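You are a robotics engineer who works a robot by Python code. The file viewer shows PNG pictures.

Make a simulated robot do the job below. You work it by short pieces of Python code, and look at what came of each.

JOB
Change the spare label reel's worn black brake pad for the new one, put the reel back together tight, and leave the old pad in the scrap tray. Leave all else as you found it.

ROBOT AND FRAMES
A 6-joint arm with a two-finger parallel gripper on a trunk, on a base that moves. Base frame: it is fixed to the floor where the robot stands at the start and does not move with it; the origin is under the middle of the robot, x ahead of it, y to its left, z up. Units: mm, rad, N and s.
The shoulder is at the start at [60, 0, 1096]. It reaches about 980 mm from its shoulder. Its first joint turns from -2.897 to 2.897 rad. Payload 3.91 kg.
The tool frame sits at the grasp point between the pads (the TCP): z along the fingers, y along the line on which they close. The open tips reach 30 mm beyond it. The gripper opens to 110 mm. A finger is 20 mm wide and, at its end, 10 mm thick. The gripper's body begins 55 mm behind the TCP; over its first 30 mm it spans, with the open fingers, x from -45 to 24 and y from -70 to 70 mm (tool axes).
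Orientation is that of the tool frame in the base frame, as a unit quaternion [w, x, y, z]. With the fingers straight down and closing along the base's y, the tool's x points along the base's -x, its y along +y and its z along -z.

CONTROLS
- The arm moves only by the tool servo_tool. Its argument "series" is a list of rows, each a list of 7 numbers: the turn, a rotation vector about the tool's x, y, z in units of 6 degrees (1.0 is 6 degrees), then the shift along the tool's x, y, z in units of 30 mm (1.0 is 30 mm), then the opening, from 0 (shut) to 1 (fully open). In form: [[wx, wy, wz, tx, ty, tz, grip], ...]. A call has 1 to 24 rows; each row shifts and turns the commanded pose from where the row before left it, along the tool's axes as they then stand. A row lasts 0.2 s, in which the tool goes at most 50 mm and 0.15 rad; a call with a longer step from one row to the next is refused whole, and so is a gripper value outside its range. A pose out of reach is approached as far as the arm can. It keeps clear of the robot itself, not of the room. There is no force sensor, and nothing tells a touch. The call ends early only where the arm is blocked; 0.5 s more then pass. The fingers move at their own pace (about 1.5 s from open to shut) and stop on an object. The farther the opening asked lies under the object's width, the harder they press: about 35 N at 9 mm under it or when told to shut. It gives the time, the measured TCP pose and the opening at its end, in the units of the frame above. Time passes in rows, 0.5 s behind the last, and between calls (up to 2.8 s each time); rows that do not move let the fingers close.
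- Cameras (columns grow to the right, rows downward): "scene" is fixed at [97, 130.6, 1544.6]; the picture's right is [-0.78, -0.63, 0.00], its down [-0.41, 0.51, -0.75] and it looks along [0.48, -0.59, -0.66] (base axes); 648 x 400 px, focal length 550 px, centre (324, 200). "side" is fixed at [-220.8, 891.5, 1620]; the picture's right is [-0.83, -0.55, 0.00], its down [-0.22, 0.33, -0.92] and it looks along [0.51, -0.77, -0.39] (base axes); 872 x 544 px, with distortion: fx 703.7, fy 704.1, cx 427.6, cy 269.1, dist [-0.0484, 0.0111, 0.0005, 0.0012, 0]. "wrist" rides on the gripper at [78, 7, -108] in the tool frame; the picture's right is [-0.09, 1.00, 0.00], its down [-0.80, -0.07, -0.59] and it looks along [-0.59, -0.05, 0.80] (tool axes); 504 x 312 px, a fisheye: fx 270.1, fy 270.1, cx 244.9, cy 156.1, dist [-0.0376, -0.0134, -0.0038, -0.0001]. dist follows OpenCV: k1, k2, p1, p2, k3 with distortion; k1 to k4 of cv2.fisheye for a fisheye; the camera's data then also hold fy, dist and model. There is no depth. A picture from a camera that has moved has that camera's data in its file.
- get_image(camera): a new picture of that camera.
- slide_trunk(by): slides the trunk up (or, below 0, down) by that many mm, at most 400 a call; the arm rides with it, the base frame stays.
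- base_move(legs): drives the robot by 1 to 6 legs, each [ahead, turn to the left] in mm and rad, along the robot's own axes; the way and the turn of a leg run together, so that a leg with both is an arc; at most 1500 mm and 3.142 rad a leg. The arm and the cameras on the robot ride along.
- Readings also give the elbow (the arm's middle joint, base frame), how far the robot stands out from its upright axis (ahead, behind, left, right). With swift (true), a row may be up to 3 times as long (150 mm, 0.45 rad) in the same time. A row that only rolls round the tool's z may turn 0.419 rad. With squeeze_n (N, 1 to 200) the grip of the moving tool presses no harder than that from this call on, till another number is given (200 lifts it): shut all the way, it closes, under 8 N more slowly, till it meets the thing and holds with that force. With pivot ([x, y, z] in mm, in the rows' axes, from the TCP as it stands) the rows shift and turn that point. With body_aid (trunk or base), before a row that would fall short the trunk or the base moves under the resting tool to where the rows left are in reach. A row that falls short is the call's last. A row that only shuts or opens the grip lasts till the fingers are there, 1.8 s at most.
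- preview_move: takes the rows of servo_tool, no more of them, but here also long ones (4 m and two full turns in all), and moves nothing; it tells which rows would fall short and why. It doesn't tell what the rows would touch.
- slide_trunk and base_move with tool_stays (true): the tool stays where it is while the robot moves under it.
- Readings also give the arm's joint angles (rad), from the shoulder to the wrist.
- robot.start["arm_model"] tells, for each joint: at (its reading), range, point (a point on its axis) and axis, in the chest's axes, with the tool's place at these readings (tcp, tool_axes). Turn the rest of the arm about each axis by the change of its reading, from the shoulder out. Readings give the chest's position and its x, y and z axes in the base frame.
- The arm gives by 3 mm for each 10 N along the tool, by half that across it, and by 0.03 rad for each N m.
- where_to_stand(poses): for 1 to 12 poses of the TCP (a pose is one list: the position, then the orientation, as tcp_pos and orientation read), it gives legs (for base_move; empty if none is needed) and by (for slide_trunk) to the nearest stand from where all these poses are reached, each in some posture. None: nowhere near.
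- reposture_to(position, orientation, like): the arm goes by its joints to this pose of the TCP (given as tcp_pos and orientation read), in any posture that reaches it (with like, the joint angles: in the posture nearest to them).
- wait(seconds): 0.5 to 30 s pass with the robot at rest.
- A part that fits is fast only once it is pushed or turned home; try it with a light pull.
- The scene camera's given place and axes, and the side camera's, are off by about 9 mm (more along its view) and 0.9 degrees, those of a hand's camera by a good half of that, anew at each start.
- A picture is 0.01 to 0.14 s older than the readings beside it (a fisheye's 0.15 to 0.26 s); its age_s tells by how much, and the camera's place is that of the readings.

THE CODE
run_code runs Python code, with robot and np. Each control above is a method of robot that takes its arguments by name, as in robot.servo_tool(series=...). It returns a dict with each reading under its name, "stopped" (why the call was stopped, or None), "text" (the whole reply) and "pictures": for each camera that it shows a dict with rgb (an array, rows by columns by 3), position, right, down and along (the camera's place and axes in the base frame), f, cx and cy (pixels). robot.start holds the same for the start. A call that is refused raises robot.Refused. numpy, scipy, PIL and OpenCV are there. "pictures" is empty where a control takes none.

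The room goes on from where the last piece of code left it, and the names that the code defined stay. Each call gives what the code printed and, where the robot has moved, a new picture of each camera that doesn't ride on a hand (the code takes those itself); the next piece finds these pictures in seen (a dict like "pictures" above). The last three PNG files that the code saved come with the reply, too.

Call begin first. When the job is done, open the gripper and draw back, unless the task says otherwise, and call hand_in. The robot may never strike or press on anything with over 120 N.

Request:
begin()

```text
The code runs in /workdir/runs/start0.
time_s: 0.0
tcp_pos: [237.7, -402.1, 1193.4]
orientation: [0.0, 0.0, 1.0, 0.0]
width: 110.1
joint angles: [1.154, 0.103, 0.0, 1.819, 0.0, 1.22, -1.154]
elbow: [91.9, -72.2, 1489.5]
trunk travel left (down, up): [-521.0, 89.0]
robot x, y, heading: [3.2, 1.6, -0.001]
stands out: [289.0, 260.0, 263.0, 472.0]
chest position: [0.3, -0.3, 1095.9]
chest axes: [[1.0, 0.0001, 0.0], [-0.0001, 1.0, 0.0], [0.0, 0.0, 1.0]]
at 0 s; pictures: scene, side
```

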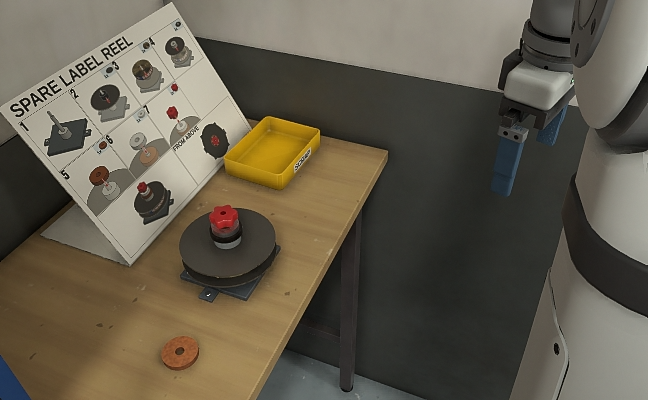

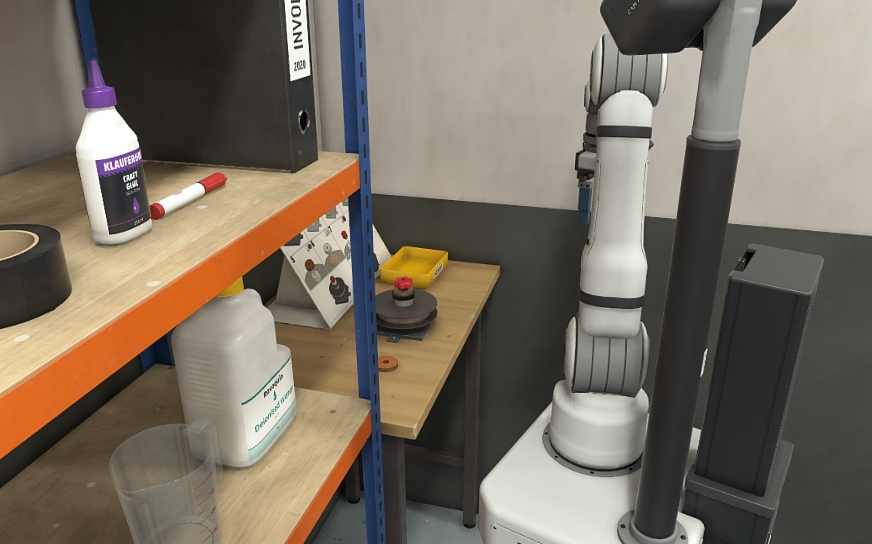

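```python
import numpy as np, cv2
from PIL import Image
s=robot.start
for k,v in s.items():
    if k not in('pictures','text'): print(k,v)
for k,p in s['pictures'].items():
    print(k,{a:b for a,b in p.items() if a!='rgb'})
im=s['pictures']['scene']['rgb']
Image.fromarray(im[0:270,0:270]).resize((1080,1080),Image.LANCZOS).save('a.png')
Image.fromarray(im[180:390,140:310]).resize((170*5,210*5),Image.LANCZOS).save('b.png')
w=robot.get_image(camera='wrist')
print({a:b for a,b in w['pictures']['wrist'].items() if a!='rgb'})
Image.fromarray(w['pictures']['wrist']['rgb']).resize((1008,624),Image.LANCZOS).save('c.png')
```

```text
stopped None
time_s 0.0
tcp_pos [237.7, -402.1, 1193.4]
orientation [0.0, 0.0, 1.0, 0.0]
width 110.1
joint angles [1.154, 0.103, 0.0, 1.819, 0.0, 1.22, -1.154]
elbow [91.9, -72.2, 1489.5]
trunk travel left (down, up) [-521.0, 89.0]
robot x, y, heading [3.2, 1.6, -0.001]
stands out [289.0, 260.0, 263.0, 472.0]
chest position [0.3, -0.3, 1095.9]
chest axes [[1.0, 0.0001, 0.0], [-0.0001, 1.0, 0.0], [0.0, 0.0, 1.0]]
arm_model {'at': [1.15419, 0.1028, 0.0, 1.81916, -0.00017, 1.21946, -1.15401], 'range': [[-2.86234, 2.86234], [-1.46608, 2.05949], [0.0, 0.0], [0.03491, 2.56563], [-2.86234, 2.86234], [-2.00713, 2.00713], [-3.00197, 3.00197]], 'point': [[60.0, 0.0, -159.8], [60.0, 0.0, 0.2], [65.0, -11.3, 119.5], [91.8, -71.9, 394.2], [142.1, -185.5, 388.9], [237.7, -401.5, 302.3], [237.7, -401.5, 232.3]], 'axis': [[0.0, 0.0, -1.0], [0.9144, 0.4047, 0.0], [0.0, 0.0, 0.0], [0.9144, 0.4047, 0.0], [0.38, -0.8586, -0.3441], [0.9144, 0.4047, -0.0001], [0.0, -0.0001, -1.0]], 'slides': [False, False, False, False, False, False, False], 'tcp': [237.7, -401.5, 97.3], 'tool_axes': [[-1.0, 0.0, 0.0], [0.0, 1.0, -0.0001], [0.0, -0.0001, -1.0]]}
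scene {'position': array([  97. ,  130.6, 1544.6]), 'right': array([-0.7759, -0.6309,  0.    ]), 'down': array([-0.4143,  0.5096, -0.7541]), 'along': array([ 0.4757, -0.5851, -0.6568]), 'f': 549.5, 'cx': 324.0, 'cy': 200.0, 'age_s': 0.081}
wrist {'position': array([ 158.9, -394.4, 1301.2]), 'right': array([ 8.690e-02,  9.962e-01, -5.000e-04]), 'down': array([ 0.8004, -0.0696,  0.5954]), 'along': array([ 0.5931, -0.0522, -0.8034]), 'f': 270.1, 'cx': 244.9, 'cy': 156.1, 'fy': 270.1, 'dist': array([-0.0376, -0.0134, -0.0038, -0.0001]), 'model': 'fisheye', 'age_s': 0.179}
side {'position': array([-220.8,  891.5, 1620. ]), 'right': array([-0.8334, -0.5526,  0.    ]), 'down': array([-0.218 ,  0.3288, -0.9189]), 'along': array([ 0.5078, -0.7658, -0.3945]), 'f': 703.7, 'cx': 427.6, 'cy': 269.1, 'fy': 704.1, 'dist': array([-0.0484,  0.0111,  0.0005,  0.0012,  0.    ]), 'model': 'radial', 'age_s': 0.07}
{'position': array([ 158.9, -394.4, 1301.2]), 'right': array([ 8.690e-02,  9.962e-01, -5.000e-04]), 'down': array([ 0.8004, -0.0696,  0.5954]), 'along': array([ 0.5931, -0.0522, -0.8034]), 'f': 270.1, 'cx': 244.9, 'cy': 156.1, 'fy': 270.1, 'dist': array([-0.0376, -0.0134, -0.0038, -0.0001]), 'model': 'fisheye', 'age_s': 0.179}
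at 0 s; pictures: a.png, b.png, c.png
```

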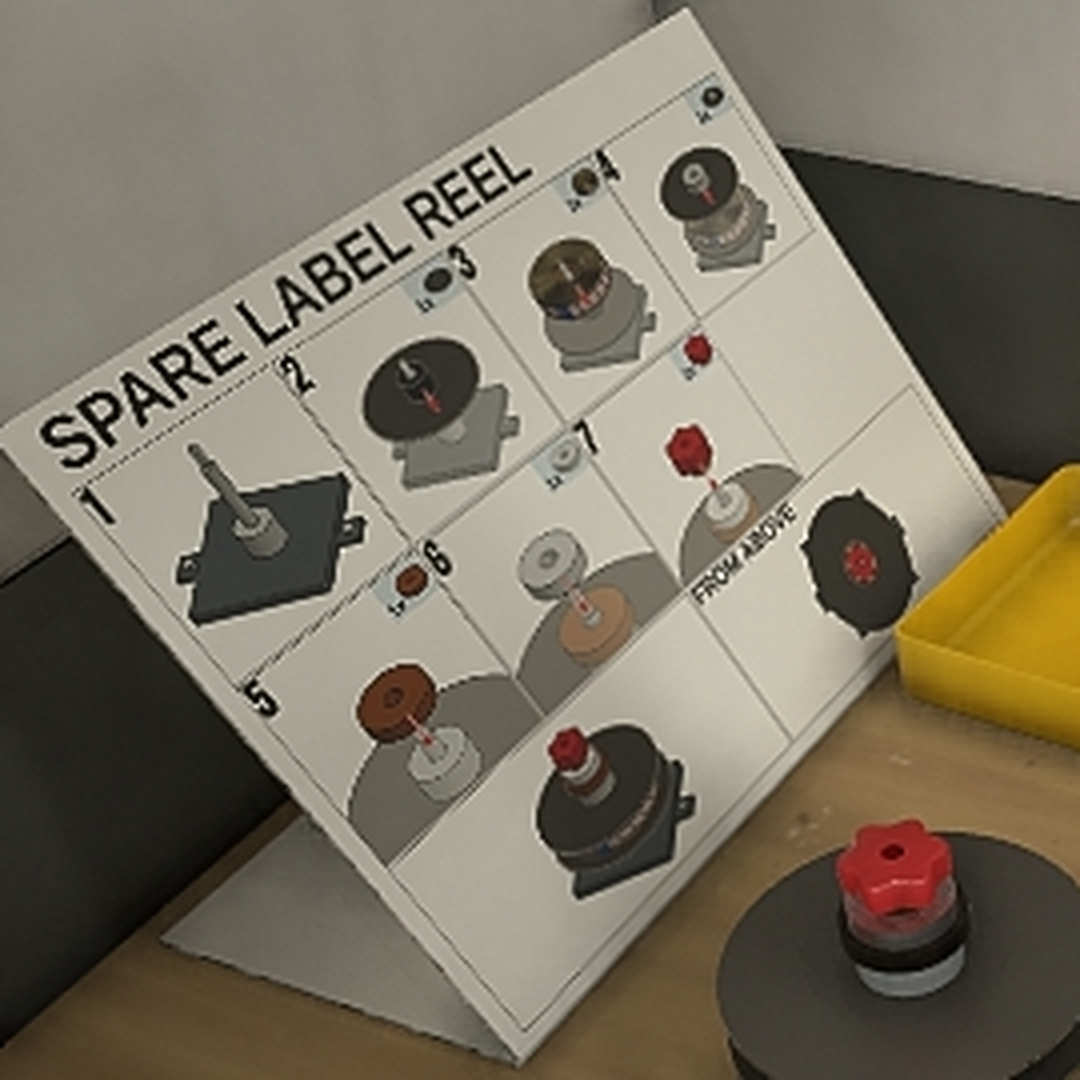

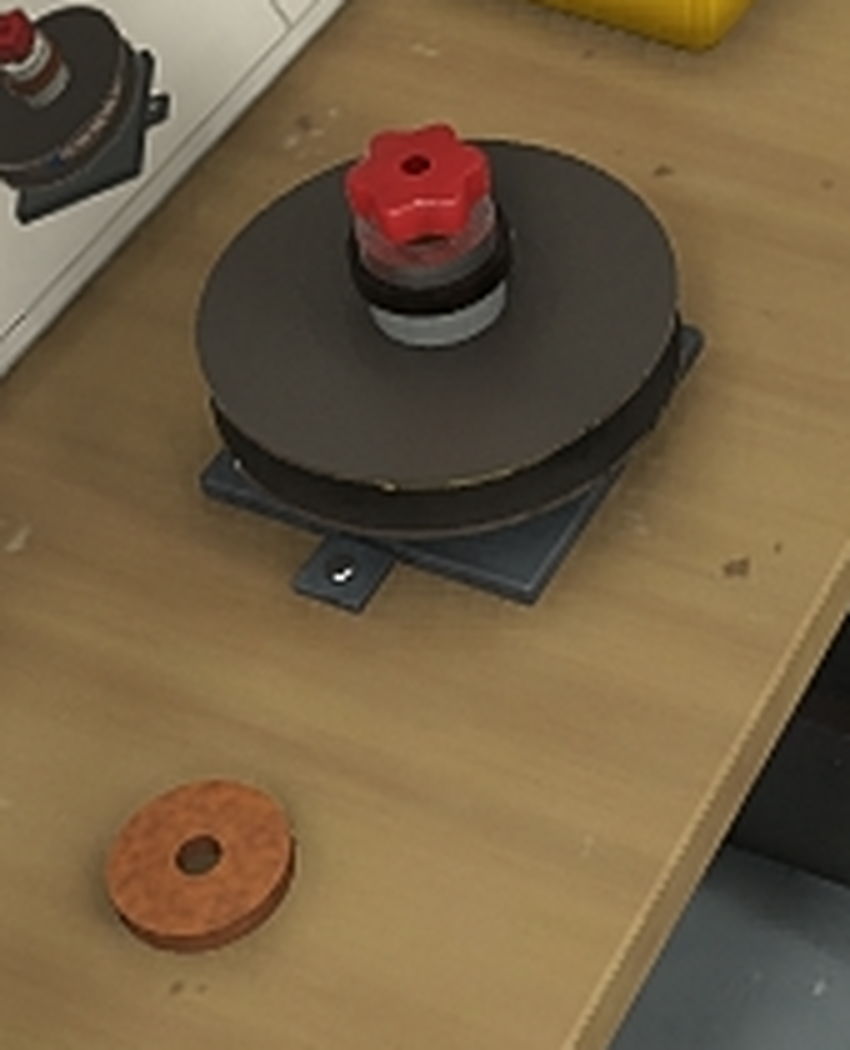

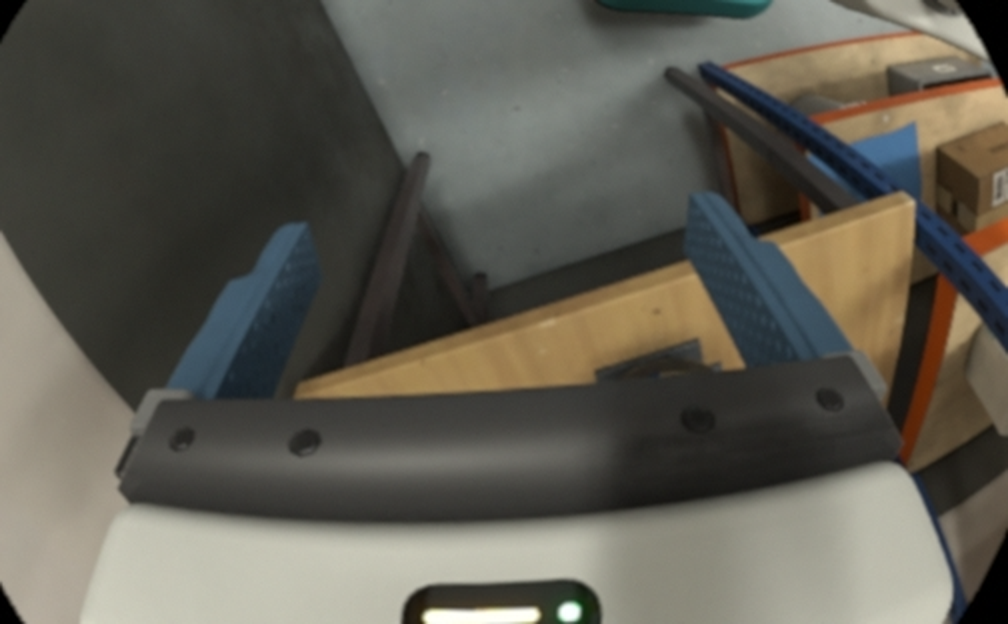

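```python
from scipy.spatial.transform import Rotation as R
def ray(p,u,v):
    fx=p['f']; fy=p.get('fy',fx)
    K=np.array([[fx,0,p['cx']],[0,fy,p['cy']],[0,0,1.]])
    pt=np.array([[[u,v]]],float)
    m=p.get('model')
    if m=='fisheye':
        x,y=cv2.fisheye.undistortPoints(pt,K,np.array(p['dist'],float).reshape(4,1)).ravel()
    elif m=='radial':
        x,y=cv2.undistortPoints(pt,K,np.array(p['dist'],float)).ravel()
    else:
        x,y=(u-p['cx'])/fx,(v-p['cy'])/fy
    d=x*p['right']+y*p['down']+p['along']
    return np.array(p['position'],float),d/np.linalg.norm(d)
def proj(p,X):
    X=np.atleast_2d(np.array(X,float))-p['position']
    c=np.stack([X@p['right'],X@p['down'],X@p['along']],1)
    fx=p['f']; fy=p.get('fy',fx)
    m=p.get('model')
    if m=='fisheye':
        r=np.hypot(c[:,0],c[:,1]); th=np.arctan2(r,c[:,2]); k=p['dist']
        td=th*(1+k[0]*th**2+k[1]*th**4+k[2]*th**6+k[3]*th**8)
        return np.stack([p['cx']+fx*td*c[:,0]/np.maximum(r,1e-9),p['cy']+fy*td*c[:,1]/np.maximum(r,1e-9)],1)
    K=np.array([[fx,0,p['cx']],[0,fy,p['cy']],[0,0,1.]])
    d=np.array(p['dist'],float) if m=='radial' else np.zeros(5)
    return cv2.projectPoints(c,np.zeros(3),np.zeros(3),K,d)[0].reshape(-1,2)
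def tri(*obs):
    A=np.zeros((3,3));b=np.zeros(3);rs=[]
    for p,u,v in obs:
        o,d=ray(p,u,v);M=np.eye(3)-np.outer(d,d);A+=M;b+=M@o;rs.append((o,M))
    X=np.linalg.solve(A,b)
    return X.round(1),[round(float(np.linalg.norm(M@(X-o))),1) for o,M in rs]
def onz(p,u,v,z):
    o,d=ray(p,u,v);return (o+d*(z-o[2])/d[2]).round(1)
S0=s['pictures']['scene'];D0=s['pictures']['side']
print('knob',tri((S0,223.2,212.8),(D0,403.5,280)))
print('pad',tri((S0,179.6,351),(D0,387,361)))
print('corner',tri((S0,388,151),(D0,500,266)))
print('card',tri((S0,130,265),(D0,331,329)))
Image.fromarray(D0['rgb'][190:450,260:520]).resize((1040,1040),Image.LANCZOS).save('a.png')
```

```text
knob (array([ 593.3, -242.2,  995.2]), [0.5, 0.5])
pad (array([520.2, -78.6, 897.6]), [0.4, 0.4])
corner (array([ 569.6, -653.2,  888.1]), [2.2, 2.2])
card (array([ 716.5, -136.2,  885.6]), [0.4, 0.4])
at 0 s; pictures: a.png
```

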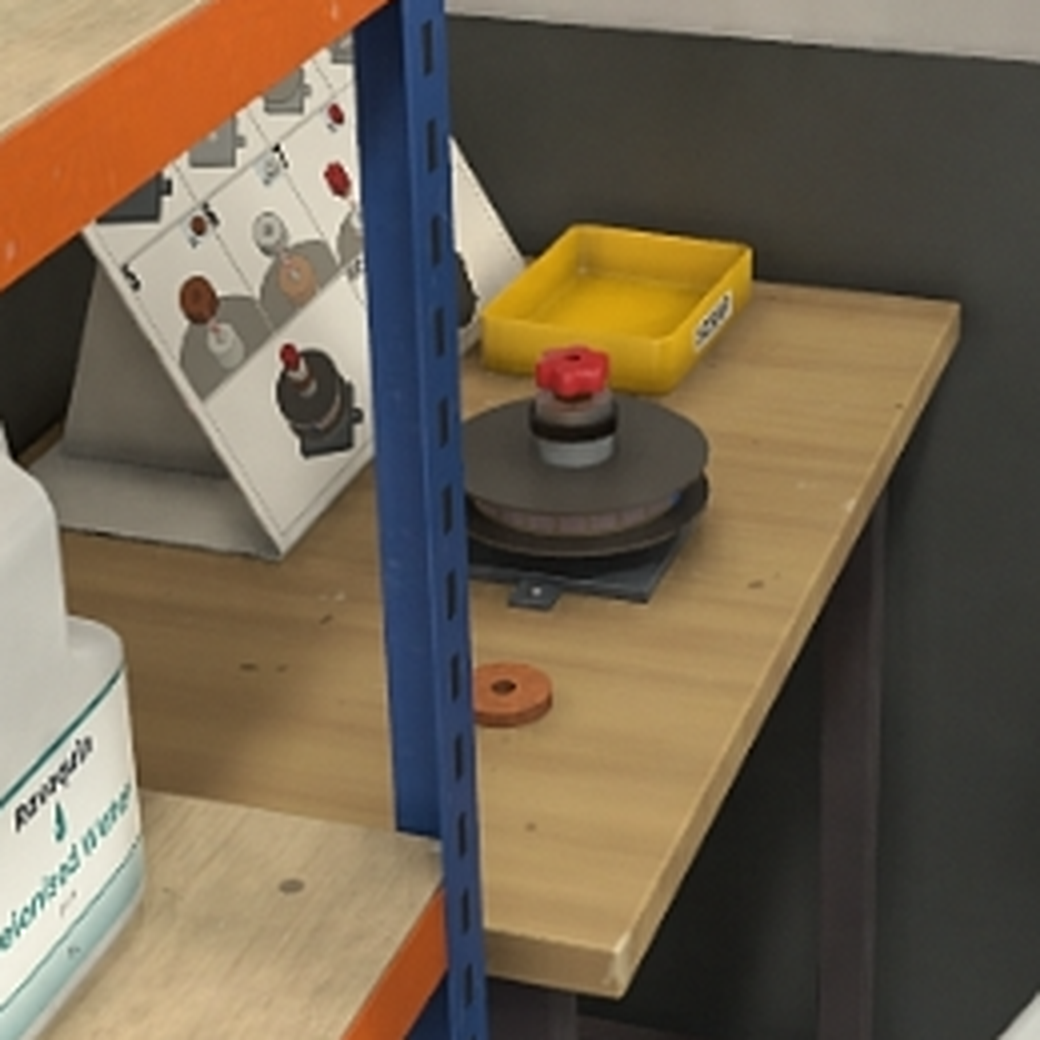

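```python
zt=886
for n,(u,v) in dict(tabcorner=(388,151),edge=(262,385),card1=(130,265),card2=(251,131),cardback=(40,235),trayA=(225,170),trayB=(281,190),base1=(246,300),base2=(181,278),base3=(281,249)).items(): print(n,onz(S0,u,v,zt))
print('near corner',onz(D0,415,428,zt))
print('tray top',tri((S0,224,157),(D0,381,269)),tri((S0,268,117),(D0,404,247)),tri((S0,320,130),(D0,447,252)),tri((S0,282,175),(D0,426,275)))
# sizes
print('pad dia',np.linalg.norm(onz(S0,161.5,355,897)-onz(S0,198.5,347,897)))
print('knob dia',np.linalg.norm(onz(S0,209.5,216,990)-onz(S0,238,213,990)))
print('disc dia',np.linalg.norm(onz(S0,179.5,246,935)-onz(S0,276,238,935)))
# card top corners
W0=w['pictures']['wrist']
print('table corner by wrist',tri((W0,456,98),(D0,415,428)), tri((W0,149,192),(D0,500,266)))
for z in (1100,1150,1200): print(z,onz(S0,0,106,z),onz(S0,172,2,z))
```

```text
tabcorner [ 568.7 -655.9  886. ]
edge [ 403.5 -117.   886. ]
card1 [ 715.5 -136.1  886. ]
card2 [ 836.1 -531.7  886. ]
cardback [891.5 -81.1 886. ]
trayA [ 779.6 -403.5  886. ]
trayB [ 654.1 -427.6  886. ]
base1 [ 520.4 -203.5  886. ]
base2 [ 630.5 -170.   886. ]
base3 [ 551.3 -315.4  886. ]
near corner [356.2  61.  886. ]
tray top (array([ 777.9, -403.4,  919.2]), [1.1, 1.1]) (array([ 816.6, -562.2,  916.6]), [3.9, 3.9]) (array([ 694.3, -587. ,  921.7]), [3.2, 3.2]) (array([ 657.1, -431.4,  920.4]), [3.9, 3.9])
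pad dia 49.52413553006254
knob dia 42.13751297834273
disc dia 148.57930542306357
table corner by wrist (array([356.6,  55.4, 879.4]), [3.8, 3.8]) (array([ 563.2, -650.9,  883.2]), [9.8, 9.8])
1100 [ 942.8 -122.3 1100. ] [1066.4 -555.5 1100. ]
1150 [ 847.7  -93.9 1150. ] [ 957.4 -478.3 1150. ]
1200 [ 752.6  -65.5 1200. ] [ 848.4 -401.1 1200. ]
at 0 s; pictures: none, as the robot has not moved
```

```python
def q2R(q): return R.from_quat([q[1],q[2],q[3],q[0]])
def R2q(r):
    x,y,z,w_=r.as_quat(); return [w_,x,y,z]
R0=q2R([0,0,1,0])
def Rd(yaw,tilt=0): # yaw deg about base z; tilt deg about tool y
    return R.from_euler('z',yaw,degrees=True)*R0*R.from_euler('y',tilt,degrees=True)
st={'last':s,'grip':1.0}
st['cp']=np.array(s['tcp_pos'],float); st['cR']=q2R(s['orientation'])
def show(r):
    rr=q2R(r['orientation']); e=(rr*R0.inv()).as_euler('zyx',degrees=True)
    print('t',r['time_s'],'pos',r['tcp_pos'],'ypr',e.round(2),'w',r['width'],'dcmd',(np.array(r['tcp_pos'])-st['cp']).round(1),(np.degrees((rr*st['cR'].inv()).as_rotvec())).round(2),'j',r['joint angles'],'stop',r['stopped'])
def mkrows(p0,r0,p1,r1,g,step,astep):
    p1=np.array(p1,float)
    rv=(r0.inv()*r1).as_rotvec()
    n=max(1,int(np.ceil(max(np.linalg.norm(p1-p0)/step,np.linalg.norm(rv)/astep)-1e-6)))
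    rows=[];r=r0
    for i in range(n):
        t=r.inv().apply((p1-p0)/n)
        rows.append([*(np.degrees(rv/n)/6),*(t/30),g]); r=r*R.from_rotvec(rv/n)
    return [[float(x) for x in q] for q in rows]
def run(rows,quiet=False,**kw):
    for i in range(0,len(rows),24):
        ch=rows[i:i+24]
        r=robot.servo_tool(series=ch,**kw)
        for q in ch:
            st['cp']=st['cp']+st['cR'].apply(np.array(q[3:6])*30)
            st['cR']=st['cR']*R.from_rotvec(np.radians(np.array(q[:3])*6))
            st['grip']=q[6]
        st['last']=r
        if r['stopped']:
            print('STOPPED',r['text']); break
    if not quiet: show(r)
    return r
def sync():
    r=st['last']; st['cp']=np.array(r['tcp_pos'],float); st['cR']=q2R(r['orientation'])
def go(p=None,r=None,g=None,step=30,astep=0.12,quiet=False,**kw):
    p=st['cp'] if p is None else p; r=st['cR'] if r is None else r; g=st['grip'] if g is None else g
    return run(mkrows(st['cp'],st['cR'],p,r,g,step,astep),quiet,**kw)
def grip(g,n=1,**kw): return run([[0,0,0,0,0,0,g]]*n,**kw)
pics={}
def snap(name,cam='wrist',scale=2,save=True):
    r=robot.get_image(camera=cam); p=r['pictures'][cam]; p['tcp']=np.array(r.get('tcp_pos',st['last']['tcp_pos'])); p['q']=r.get('orientation',st['last']['orientation']); pics[name]=p
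    if save:
        im=Image.fromarray(p['rgb']); im.resize((im.width*scale,im.height*scale),Image.LANCZOS).save(name+'.png')
    return p
def crop(p,u0,v0,u1,v1,k,name,gain=1.0):
    a=np.clip(p['rgb'][v0:v1,u0:u1].astype(float)*gain,0,255).astype(np.uint8)
    Image.fromarray(a).resize(((u1-u0)*k,(v1-v0)*k),Image.BICUBIC).save(name+'.png')
rows=mkrows(st['cp'],st['cR'],[590,-242,1100],Rd(0),1.0,30,0.12)
print(robot.preview_move(series=rows)['text'])
r=run(rows); print(r['text'])
snap('w1')
```

```text
every row is in reach
t 3.3 pos [589.8, -242.1, 1099.4] ypr [ 0.    0.11 -0.  ] w 110.1 dcmd [-0.2 -0.1 -0.6] [0.   0.11 0.  ] j [0.428, 0.52, 0.0, 1.48, -0.002, 1.143, -0.426] stop None
time_s: 3.3
tcp_pos: [589.8, -242.1, 1099.4]
orientation: [-0.001, 0.0, 1.0, 0.0]
width: 110.1
joint angles: [0.428, 0.52, 0.0, 1.48, -0.002, 1.143, -0.426]
elbow: [271.5, -97.9, 1425.6]
joints allow a turn about the tool's z of: [3.316, -2.443]
trunk travel left (down, up): [-521.0, 89.0]
robot x, y, heading: [3.2, 1.6, -0.001]
stands out: [644.0, 260.0, 263.0, 312.0]
chest position: [0.2, -0.4, 1095.9]
chest axes: [[1.0, 0.0, 0.0], [0.0, 1.0, 0.0001], [0.0, -0.0001, 1.0]]
at 3 s; pictures: scene, side, w1.png
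```

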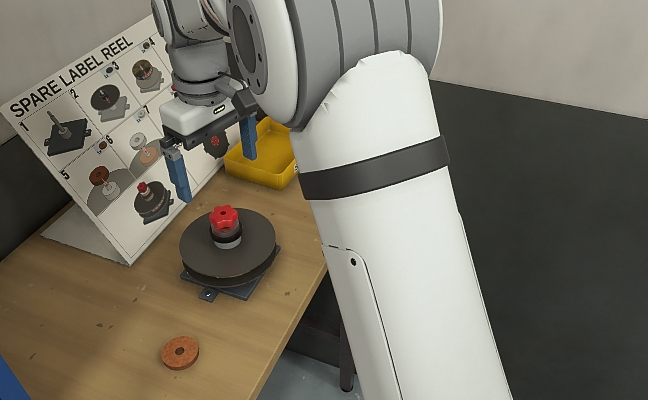

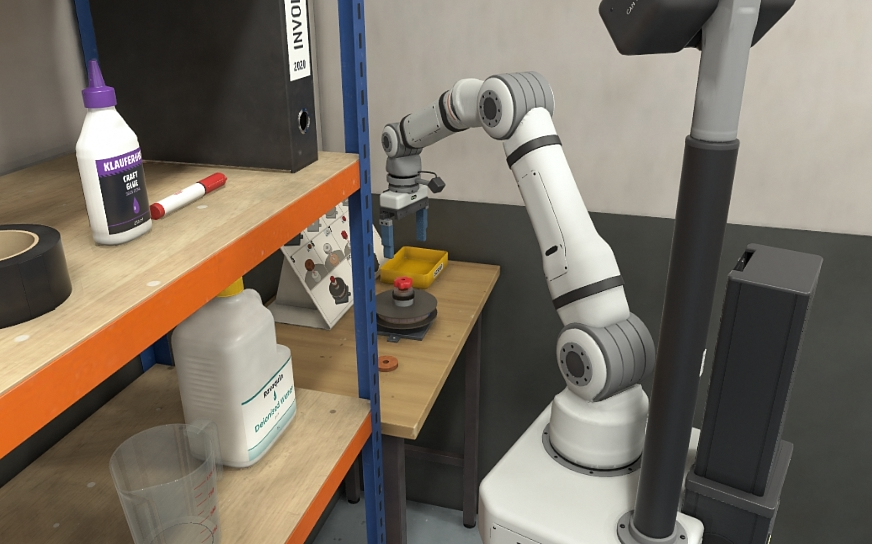

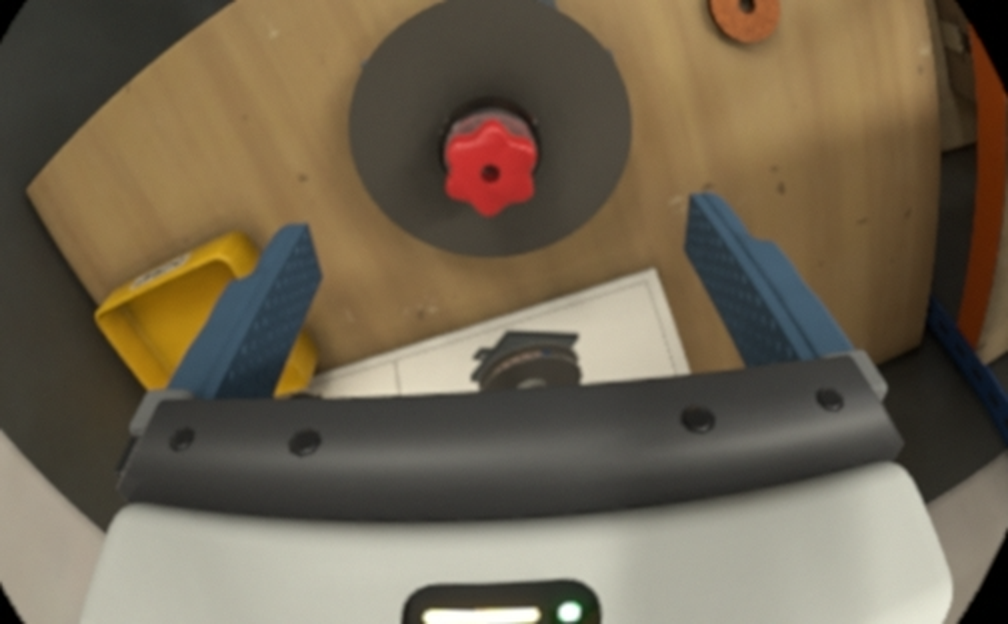

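```python
def sheet(names,name,k=1,cols=2):
    ims=[pics[n]['rgb'] for n in names]
    while len(ims)%cols: ims.append(np.zeros_like(ims[0]))
    a=np.vstack([np.hstack(ims[i:i+cols]) for i in range(0,len(ims),cols)])
    im=Image.fromarray(a); im.resize((int(im.width*k),int(im.height*k)),Image.LANCZOS).save(name+'.png')
C=[]
for i,(yaw,z,dx,dy) in enumerate([(0,1045,0,0),(60,1045,0,0),(120,1045,0,0),(120,1120,0,0),(60,1120,0,0),(0,1150,-40,40),(-60,1120,0,0),(-120,1120,0,0),(-175,1120,0,0),(-175,1045,0,0),(-120,1045,0,0),(-60,1045,0,0)]):
    go([592+dx,-242+dy,z],Rd(yaw),astep=0.14)
    robot.wait(seconds=0.5)
    snap('c%d'%i,save=False); C.append('c%d'%i)
sheet(C[:6],'a',1.5);sheet(C[6:],'b',1.5)
```

```text
t 4.2 pos [592.7, -241.6, 1045.3] ypr [ 0.  0. -0.] w 110.1 dcmd [0.7 0.4 0.3] [0. 0. 0.] j [0.426, 0.578, 0.0, 1.541, 0.0, 1.023, -0.426] stop None
t 6.7 pos [592.8, -241.2, 1044.1] ypr [6.026e+01 1.600e-01 4.000e-02] w 110.1 dcmd [ 0.8  0.8 -0.9] [0.04 0.16 0.26] j [0.426, 0.578, 0.0, 1.541, 0.0, 1.023, -1.478] stop None
t 9.3 pos [592.9, -241.1, 1043.9] ypr [120.   0.  -0.] w 110.1 dcmd [ 0.9  0.9 -1.1] [-0. -0. -0.] j [0.426, 0.578, 0.0, 1.543, 0.0, 1.021, -2.52] stop None
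t 10.8 pos [593.0, -242.6, 1120.1] ypr [119.9   0.   -0. ] w 110.1 dcmd [ 1.  -0.6  0.1] [-0.  -0.  -0.1] j [0.428, 0.504, 0.0, 1.447, 0.0, 1.189, -2.52] stop None
t 13.2 pos [593.6, -242.7, 1119.7] ypr [59.75  0.   -0.  ] w 110.1 dcmd [ 1.6 -0.7 -0.3] [ 0.    0.   -0.25] j [0.428, 0.51, 0.0, 1.443, 0.0, 1.189, -1.471] stop None
t 15.6 pos [552.9, -201.4, 1149.8] ypr [-0.   -0.11 -0.23] w 110.1 dcmd [ 0.9  0.6 -0.2] [-0.23 -0.11 -0.  ] j [0.387, 0.354, 0.0, 1.599, -0.002, 1.185, -0.386] stop None
t 18.2 pos [593.7, -243.2, 1117.6] ypr [-60.26   0.31  -0.08] w 110.1 dcmd [ 1.7 -1.2 -2.4] [-0.08  0.31 -0.26] j [0.426, 0.511, 0.0, 1.442, -0.003, 1.194, 0.625] stop None
t 20.7 pos [593.3, -243.5, 1119.6] ypr [-1.2015e+02 -1.0000e-01  6.0000e-02] w 110.1 dcmd [ 1.3 -1.5 -0.4] [ 0.06 -0.1  -0.16] j [0.428, 0.508, 0.0, 1.445, 0.002, 1.187, 1.669] stop None
t 22.9 pos [593.6, -243.5, 1119.2] ypr [-175.3    0.    -0. ] w 110.1 dcmd [ 1.6 -1.5 -0.8] [ 0.   0.  -0.3] j [0.428, 0.508, 0.0, 1.443, 0.0, 1.189, 2.632] stop None
t 24.4 pos [592.1, -243.0, 1043.2] ypr [-175.19    0.     -0.  ] w 110.1 dcmd [ 0.1 -1.  -1.8] [ 0.    0.   -0.19] j [0.428, 0.576, 0.0, 1.546, 0.0, 1.019, 2.628] stop None
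t 26.7 pos [592.5, -241.8, 1044.4] ypr [-119.74   -0.21   -0.14] w 110.1 dcmd [ 0.5  0.2 -0.6] [-0.14 -0.21  0.26] j [0.428, 0.574, 0.0, 1.548, -0.002, 1.018, 1.663] stop None
t 29.1 pos [592.5, -242.6, 1043.5] ypr [-59.85  -0.1   -0.06] w 110.1 dcmd [ 0.5 -0.6 -1.5] [-0.06 -0.1   0.16] j [0.428, 0.576, 0.0, 1.548, 0.002, 1.016, 0.614] stop None
at 30 s; pictures: scene, side, a.png, b.png
```

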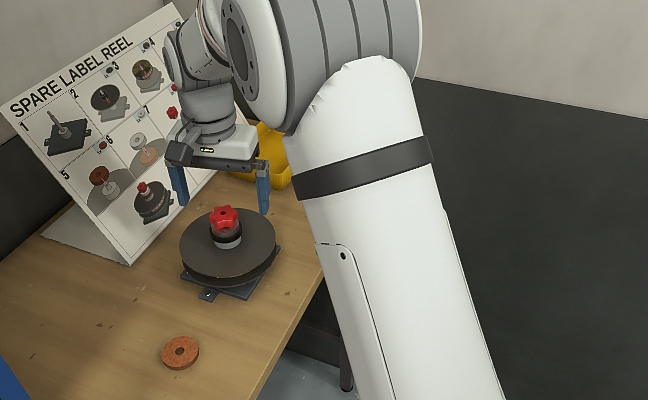

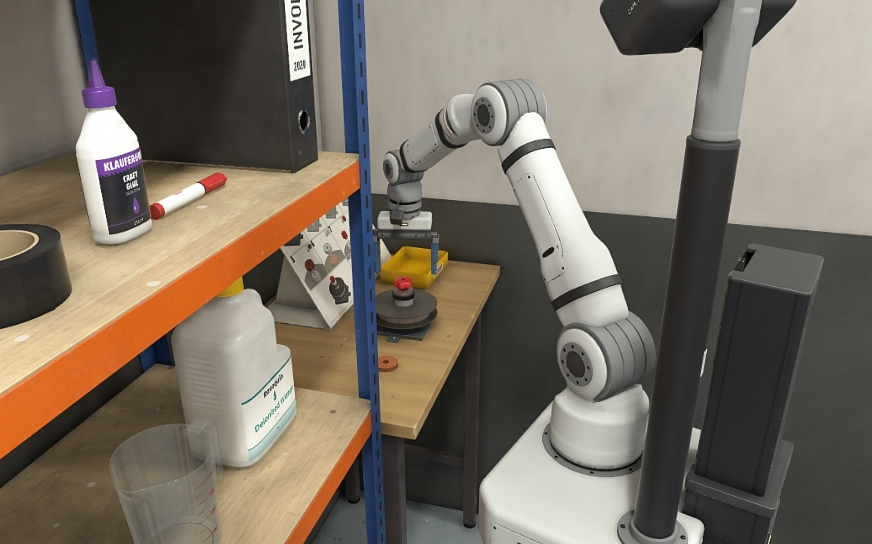

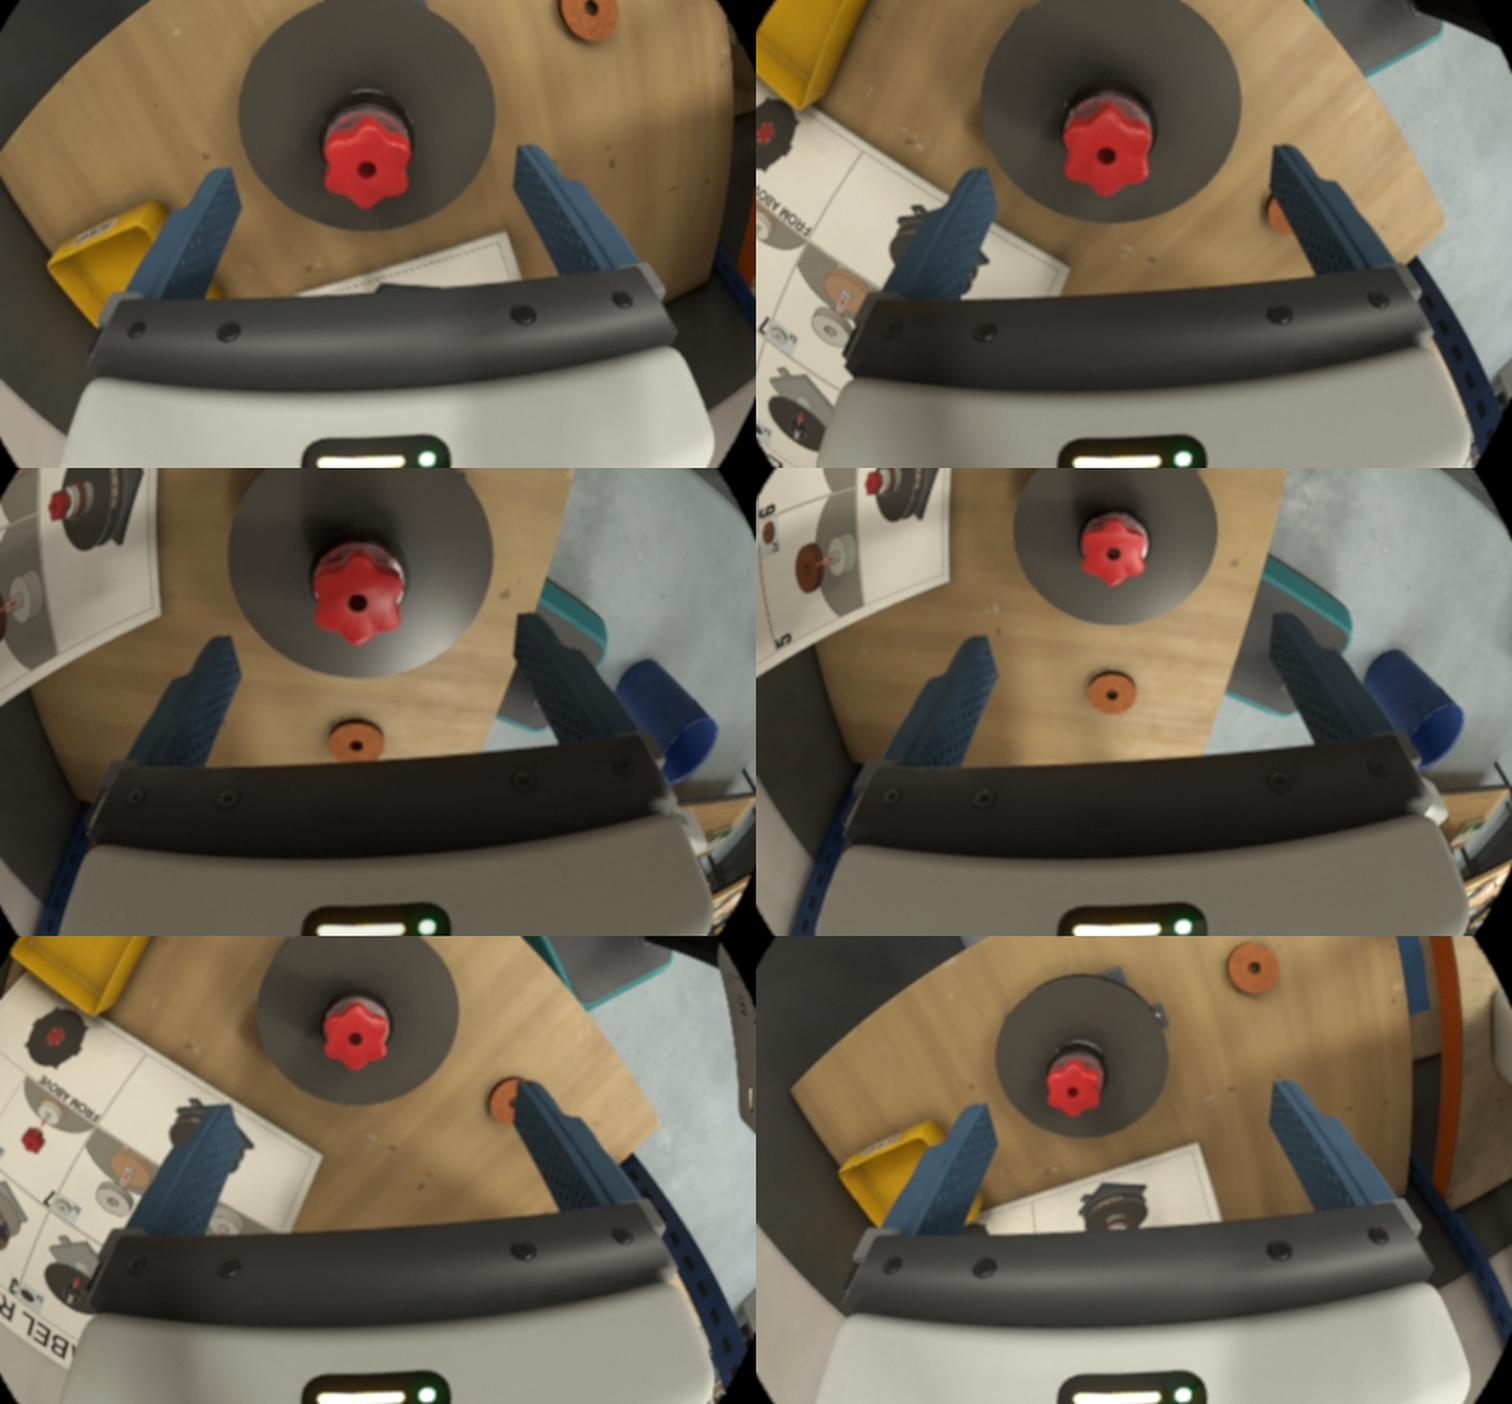

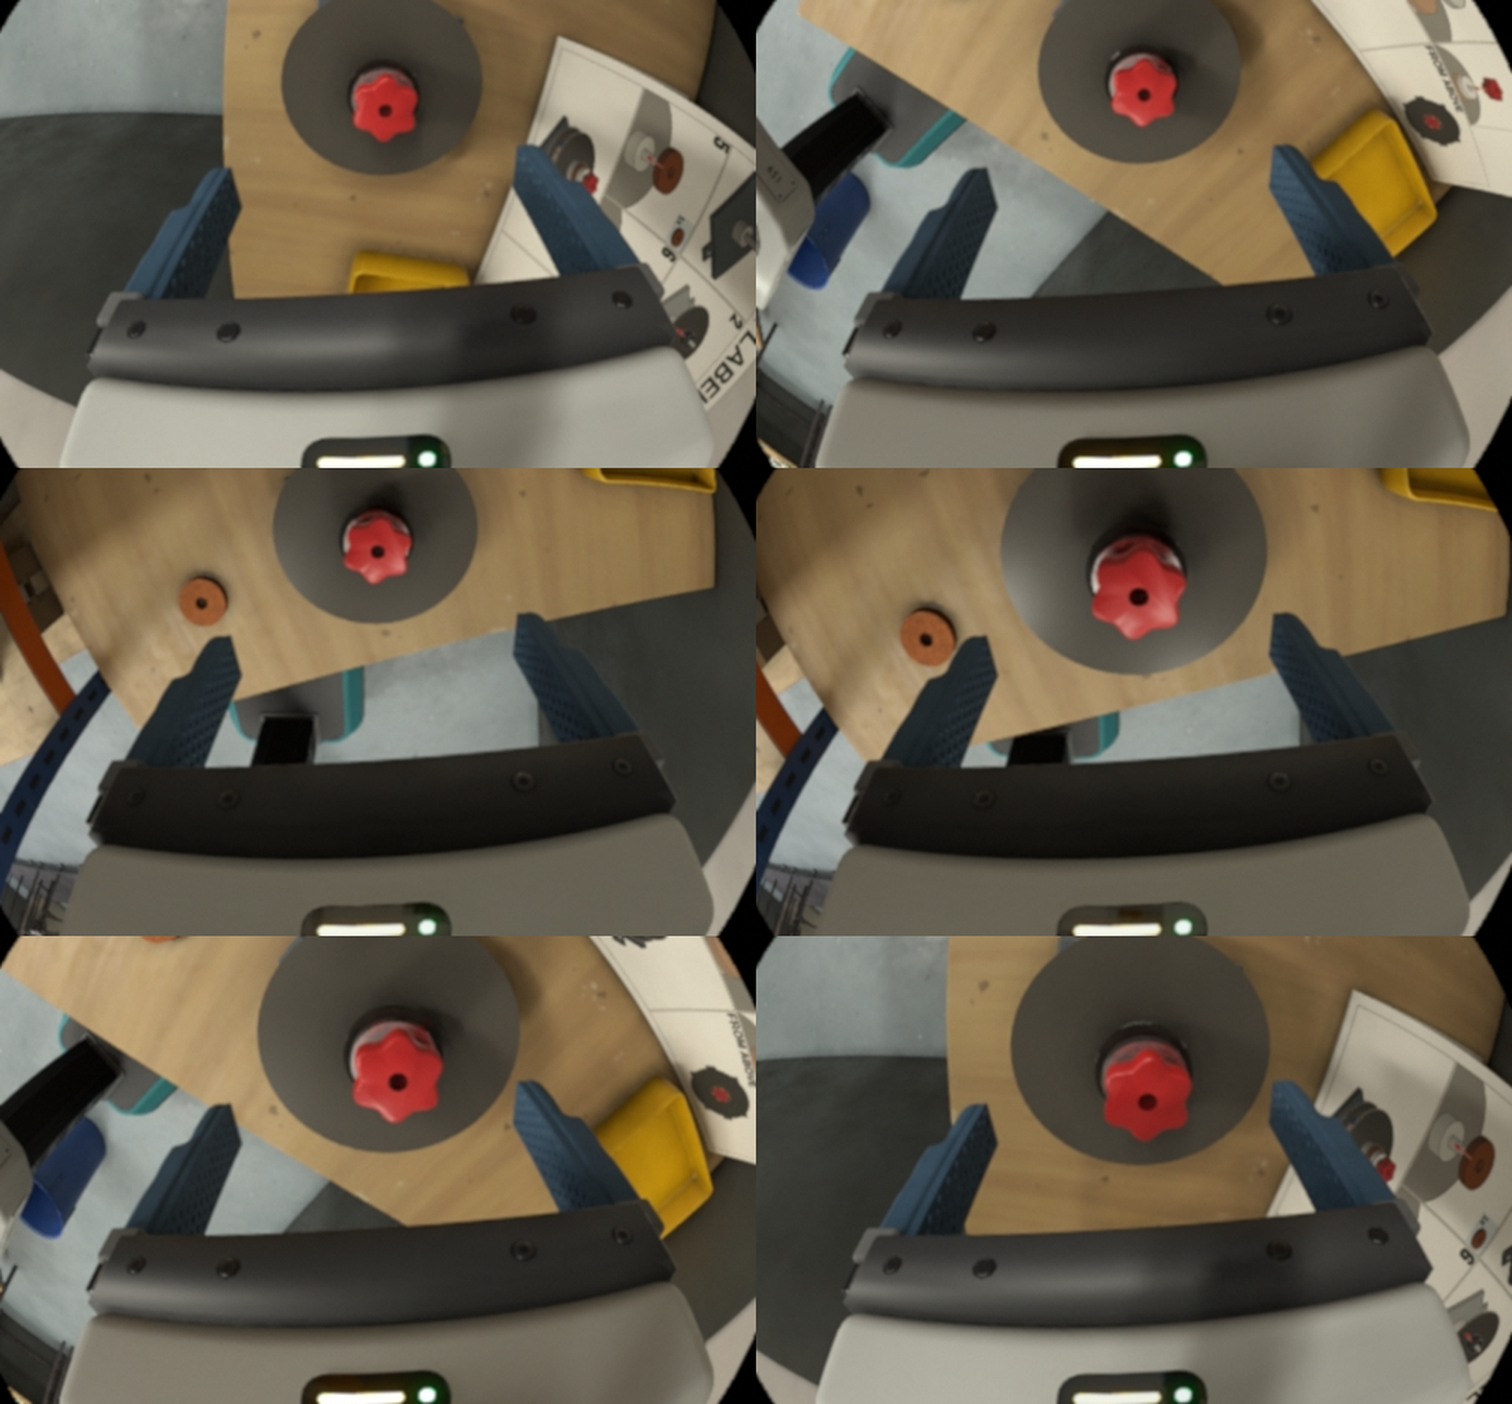

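```python
from scipy import ndimage as ndi
from scipy.optimize import least_squares
def darkc(p,u,v,rad=5,it=3):
    g=p['rgb'][:,:,0].astype(float)
    g=ndi.gaussian_filter(g,0.7)
    u0,v0=int(round(u)),int(round(v))
    if not(rad+4<u0<504-rad-5 and rad+4<v0<312-rad-5): return None
    sub=g[v0-rad:v0+rad+1,u0-rad:u0+rad+1]
    j,i=np.unravel_index(sub.argmin(),sub.shape); u0+=i-rad; v0+=j-rad
    return u0,v0
def blob(p,u,v,rad,frac=0.5):
    g=p['rgb'][:,:,0].astype(float)
    yy,xx=np.mgrid[:g.shape[0],:g.shape[1]]
    for _ in range(4):
        d=np.hypot(xx-u,yy-v); ring=(d>rad)&(d<=rad+2); m=d<=rad
        bg=np.median(g[ring]); lo=g[m].min()
        wt=np.clip((bg-g)/(bg-lo+1e-6)-0.25,0,frac)*m
        u,v=(wt*xx).sum()/wt.sum(),(wt*yy).sum()/wt.sum()
    return u,v,(bg-lo)/bg
obs=[]
def redc(p):
    a=p['rgb'].astype(float); m=(a[...,0]>110)&(a[...,0]>2.3*a[...,1])&(a[...,2]>0.7*a[...,1])
    l,n=ndi.label(m); sz=ndi.sum(m,l,range(1,n+1)); k=np.argmax(sz)+1; mm=l==k; f=ndi.binary_fill_holes(mm); h=f&~mm
    l,n=ndi.label(h); sz=ndi.sum(h,l,range(1,n+1)); v,u=ndi.center_of_mass(l==np.argmax(sz)+1)
    return u,v,np.sqrt(sz.max()/np.pi)
for n in ['w1']+C:
    p=pics[n]; u,v,r_=redc(p); u,v,c=blob(p,u,v,r_+2); obs.append((n,'knob',u,v))
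print(tri(*[(pics[n],u,v) for n,k,u,v in obs]))
man={'pad':{'c0':(591,8),'c2':(356,745-468),'c3':(1112-756,694-468),'c5':(1254-756,968-936),'c8':(202,603-468),'c9':(926-756,639-468)},
'spotA':{'c0':(206,157),'c5':(973-756,1088-936),'c6':(353,198),'c7':(1245-756,151),'c8':(522,493-468),'c9':(1314-756,508-468),'c10':(487,1103-936),'c11':(1105-756,1179-936)},
'spotB':{'c2':(504,593-468),'c3':(1238-756,568-468),'c6':(253,35),'c7':(1045-756,136),'c8':(386,633-468),'c10':(273,1110-936),'c11':(983-756,985-936)},
'spotC':{'c0':(609,163),'c1':(1152-756,260),'c4':(422,1187-936),'c5':(1307-756,1092-936),'c9':(859-756,490-468)}}
for k,d in man.items():
    o=[]
    for n,(u,v) in d.items():
        if v<12: continue
        u,v=darkc(pics[n],u/1.5,v/1.5,2) or (u/1.5,v/1.5)
        u,v,c=blob(pics[n],u,v,5 if k=='pad' else 4); o.append((n,k,u,v))
    print(k,tri(*[(pics[n],u,v) for n,k,u,v in o])); obs+=o
def corr(p,x):
    Rt=q2R(p['q']); q=dict(p); dR=Rt*R.from_rotvec(x[3:6])*Rt.inv()
    q['position']=np.array(p['position'])+Rt.apply(x[:3])
    for a in('right','down','along'): q[a]=dR.apply(p[a])
    return q
keys=['knob']+list(man)
X0=np.concatenate([np.zeros(6)]+[tri(*[(pics[n],u,v) for n,k,u,v in obs if k==kk])[0] for kk in keys])
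def res(x):
    r=[]
    for n,k,u,v in obs:
        i=keys.index(k); r+=list((proj(corr(pics[n],x),x[6+3*i:9+3*i])[0]-[u,v])/0.6)
    return np.array(r+list(x[:3]/4)+list(x[3:6]/0.008))
so=least_squares(res,X0,loss='soft_l1'); cal=so.x[:6]
print(cal[:3].round(2),np.degrees(cal[3:]).round(2)); print(dict(zip(keys,so.x[6:].reshape(-1,3).round(1).tolist())))
print(np.sqrt(np.diag(np.linalg.inv(so.jac.T@so.jac))).round(3))
for o,rr in zip(obs,res(so.x)[:-6].reshape(-1,2)*0.6): print(o[0],o[1],round(o[2],1),round(o[3],1),rr.round(2))
```

```text
Traceback (most recent call last):
  File "code6", line 28, in <module>
    p=pics[n]; u,v,r_=redc(p); u,v,c=blob(p,u,v,r_+2); obs.append((n,'knob',u,v))
                      ~~~~^^^
  File "code6", line 25, in redc
    l,n=ndi.label(h); sz=ndi.sum(h,l,range(1,n+1)); v,u=ndi.center_of_mass(l==np.argmax(sz)+1)
                                                                              ~~~~~~~~~^^^^
ValueError: attempt to get argmax of an empty sequence
at 30 s; pictures: none, as the robot has not moved
```

```python
obs=[]
man={'knob':{'w1':(490*.75,173*.75),'c0':(367,169),'c1':(1106-756,156),'c2':(358,603-468),'c3':(1113-756,553-468),'c4':(356,1039-936),'c5':(1072-756,1092-936),'c6':(385,110),'c7':(1144-756,95),'c8':(377,551-468),'c9':(1138-756,597-468),'c10':(398,1082-936),'c11':(1147-756,1102-936)},
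'pad':{'c2':(356,745-468),'c3':(1112-756,694-468),'c5':(1254-756,968-936),'c8':(202,603-468),'c9':(926-756,639-468)},
'spotA':{'c0':(206,157),'c5':(973-756,1088-936),'c6':(353,198),'c7':(1245-756,151),'c8':(522,493-468),'c9':(1314-756,508-468),'c10':(487,1103-936),'c11':(1105-756,1179-936)},
'spotB':{'c2':(504,593-468),'c3':(1238-756,568-468),'c6':(253,35),'c7':(1045-756,136),'c8':(386,633-468),'c10':(273,1110-936),'c11':(983-756,985-936)},
'spotC':{'c0':(609,163),'c1':(1152-756,260),'c4':(422,1187-936),'c5':(1307-756,1092-936),'c9':(859-756,490-468)}}
for k,d in man.items():
    o=[]
    for n,(u,v) in d.items():
        u,v=u/1.5,v/1.5
        rad={'pad':5,'knob':8 if pics[n]['tcp'][2]<1060 else 6}.get(k,4)
        u,v,c=blob(pics[n],u,v,rad,0.3); o.append((n,k,u,v))
    print(k,tri(*[(pics[n],u,v) for n,k,u,v in o])); obs+=o
def corr(p,x):
    Rt=q2R(p['q']); q=dict(p); dR=Rt*R.from_rotvec(x[3:6])*Rt.inv()
    q['position']=np.array(p['position'])+Rt.apply(x[:3])
    for a in('right','down','along'): q[a]=dR.apply(p[a])
    return q
keys=list(man)
X0=np.concatenate([np.zeros(6)]+[tri(*[(pics[n],u,v) for n,k,u,v in obs if k==kk])[0] for kk in keys])
def res(x):
    r=[]
    for n,k,u,v in obs:
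        i=keys.index(k); r+=list((proj(corr(pics[n],x),x[6+3*i:9+3*i])[0]-[u,v])/0.6)
    return np.array(r+list(x[:3]/4)+list(x[3:6]/0.008))
so=least_squares(res,X0,loss='soft_l1'); cal=so.x[:6]
print(cal[:3].round(2),np.degrees(cal[3:]).round(2)); print(dict(zip(keys,so.x[6:].reshape(-1,3).round(1).tolist())))
print(np.sqrt(np.diag(np.linalg.inv(so.jac.T@so.jac))).round(3))
for o,rr in zip(obs,res(so.x)[:-6].reshape(-1,2)*0.6): print(o[0],o[1],round(o[2],1),round(o[3],1),rr.round(2))
for n in C: 
    p=pics[n]; print(p['tcp'],q2R(p['q']).inv().apply(p['position']-p['tcp']).round(2))
```

```text
knob (array([ 602.7, -246.2,  980.2]), [2.9, 3.1, 2.5, 2.0, 3.9, 2.4, 0.8, 2.5, 2.2, 3.3, 3.1, 3.0, 4.4])
pad (array([528. , -74. , 870.1]), [1.4, 2.3, 0.2, 2.7, 1.8])
spotA (array([ 639.7, -385.3,  849.9]), [5.0, 3.0, 1.3, 2.0, 5.2, 8.1, 27.3, 4.4])
spotB (array([ 482.4, -259. ,  855. ]), [2.7, 2.8, 2.5, 1.9, 2.4, 1.5, 2.1])
spotC (array([678.1, -22.7, 842.9]), [11.2, 44.1, 8.2, 20.4, 11.2])
[-0.93 -3.15 -0.07] [-0.11 -0.65 -0.12]
{'knob': [602.3, -246.1, 989.5], 'pad': [531.0, -80.5, 887.2], 'spotA': [635.8, -379.0, 875.1], 'spotB': [488.2, -257.4, 875.9], 'spotC': [667.5, -34.6, 876.2]}
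[1.662e+00 6.570e-01 3.991e+00 2.000e-03 4.000e-03 7.000e-03 2.600e-01
 1.880e-01 4.603e+00 1.348e+00 1.651e+00 4.780e+00 1.215e+00 1.675e+00
 5.162e+00 1.313e+00 9.000e-01 5.263e+00 2.323e+00 3.725e+00 6.237e+00]
w1 knob 244.8 86.2 [0.08 1.46]
c0 knob 244.1 112.6 [ 0.08 -1.96]
c1 knob 233.2 103.4 [-0.04  0.1 ]
c2 knob 238.0 89.4 [0.92 0.11]
c3 knob 237.9 56.9 [-1.73 -1.01]
c4 knob 236.5 68.1 [0.41 0.09]
c5 knob 210.6 103.7 [ 0.67 -0.08]
c6 knob 256.4 73.4 [0.12 0.37]
c7 knob 258.3 62.9 [0.61 0.24]
c8 knob 251.4 55.4 [-0.55  0.31]
c9 knob 254.7 85.5 [-0.21 -0.57]
c10 knob 264.9 97.0 [-0.17 -0.17]
c11 knob 260.5 110.4 [-2.69  0.89]
c2 pad 237.1 184.8 [ 0.94 -0.04]
c3 pad 236.9 151.0 [-0.77 -0.5 ]
c5 pad 332.0 20.7 [0.51 0.36]
c8 pad 133.8 89.8 [-0.56  0.34]
c9 pad 112.8 114.2 [0.67 0.02]
c0 spotA 136.8 104.1 [ 0.76 -1.31]
c5 spotA 142.9 100.2 [ 0.27 -0.15]
c6 spotA 235.0 131.5 [ 0.24 -0.04]
c7 spotA 322.5 100.3 [0.59 0.38]
c8 spotA 348.0 16.5 [-0.2  -0.02]
c9 spotA 372.2 26.4 [-0.52 -0.29]
c10 spotA 324.9 104.8 [12.53 21.67]
c11 spotA 232.2 161.7 [-0.92  0.26]
c2 spotB 336.1 83.9 [0.59 0.37]
c3 spotB 318.4 63.1 [-1.  -0.5]
c6 spotB 170.5 22.3 [-0.21 -0.43]
c7 spotB 192.0 90.4 [ 0.16 -0.11]
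c8 spotB 256.6 109.6 [-0.75 -0.07]
c10 spotB 181.6 115.5 [ 0.36 -0.45]
c11 spotB 151.4 32.7 [-1.14  0.68]
c0 spotC 407.6 109.1 [-0.46 -0.17]
c1 spotC 263.5 173.1 [21.15 26.47]
c4 spotC 280.3 166.7 [-0.06  0.51]
c5 spotC 360.9 109.0 [-7.55 -6.93]
c9 spotC 68.6 14.4 [-0.15 -0.96]
[ 592.7 -241.6 1045.3] [  77.3    6.2 -110.4]
[ 592.8 -241.2 1044.1] [  78.47    6.87 -107.82]
[ 592.9 -241.1 1043.9] [  78.54    7.36 -108.3 ]
[ 593.  -242.6 1120.1] [  75.24    9.58 -108.6 ]
[ 593.6 -242.7 1119.7] [  78.02    6.93 -108.  ]
[ 552.9 -201.4 1149.8] [  78.48    6.27 -108.68]
[ 593.7 -243.2 1117.6] [  79.33    5.37 -109.02]
[ 593.3 -243.5 1119.6] [  78.14    4.9  -108.16]
[ 593.6 -243.5 1119.2] [  77.01    5.43 -108.7 ]
[ 592.1 -243.  1043.2] [  77.57    6.03 -110.5 ]
[ 592.5 -241.8 1044.4] [  78.05    7.13 -109.19]
[ 592.5 -242.6 1043.5] [  78.36    8.04 -108.63]
at 30 s; pictures: none, as the robot has not moved
```

```python
r=robot.get_image(camera='wrist'); print(r['text']); print(r.keys())
def snap(name,cam='wrist',scale=2,save=True,settle=True):
    if settle: st['last']=robot.wait(seconds=0.5)
    r=robot.get_image(camera=cam); p=r['pictures'][cam]; L=st['last']
    p['tcp']=np.array(L['tcp_pos']); p['q']=L['orientation']; p['cp']=st['cp'].copy(); p['cR']=st['cR']; p['j']=L['joint angles']; p['w']=L['width']; pics[name]=p
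    if save:
        im=Image.fromarray(p['rgb']); im.resize((im.width*scale,im.height*scale),Image.LANCZOS).save(name+'.png')
    return p
go([560,-230,1100],Rd(-20))
print(Rd(-20,-40).apply([0,0,1]),Rd(-20,40).apply([0,0,1]))
```

```text
taken
dict_keys(['stopped', 'text', 'taken', 'pictures'])
t 31.4 pos [560.9, -230.1, 1099.6] ypr [-19.81   0.02  -0.11] w 110.1 dcmd [ 0.9 -0.1 -0.4] [-0.11  0.02  0.19] j [0.431, 0.44, 0.0, 1.611, 0.0, 1.091, -0.084] stop None
[ 0.60402277 -0.21984631 -0.76604444] [-0.60402277  0.21984631 -0.76604444]
at 31 s; pictures: scene, side
```

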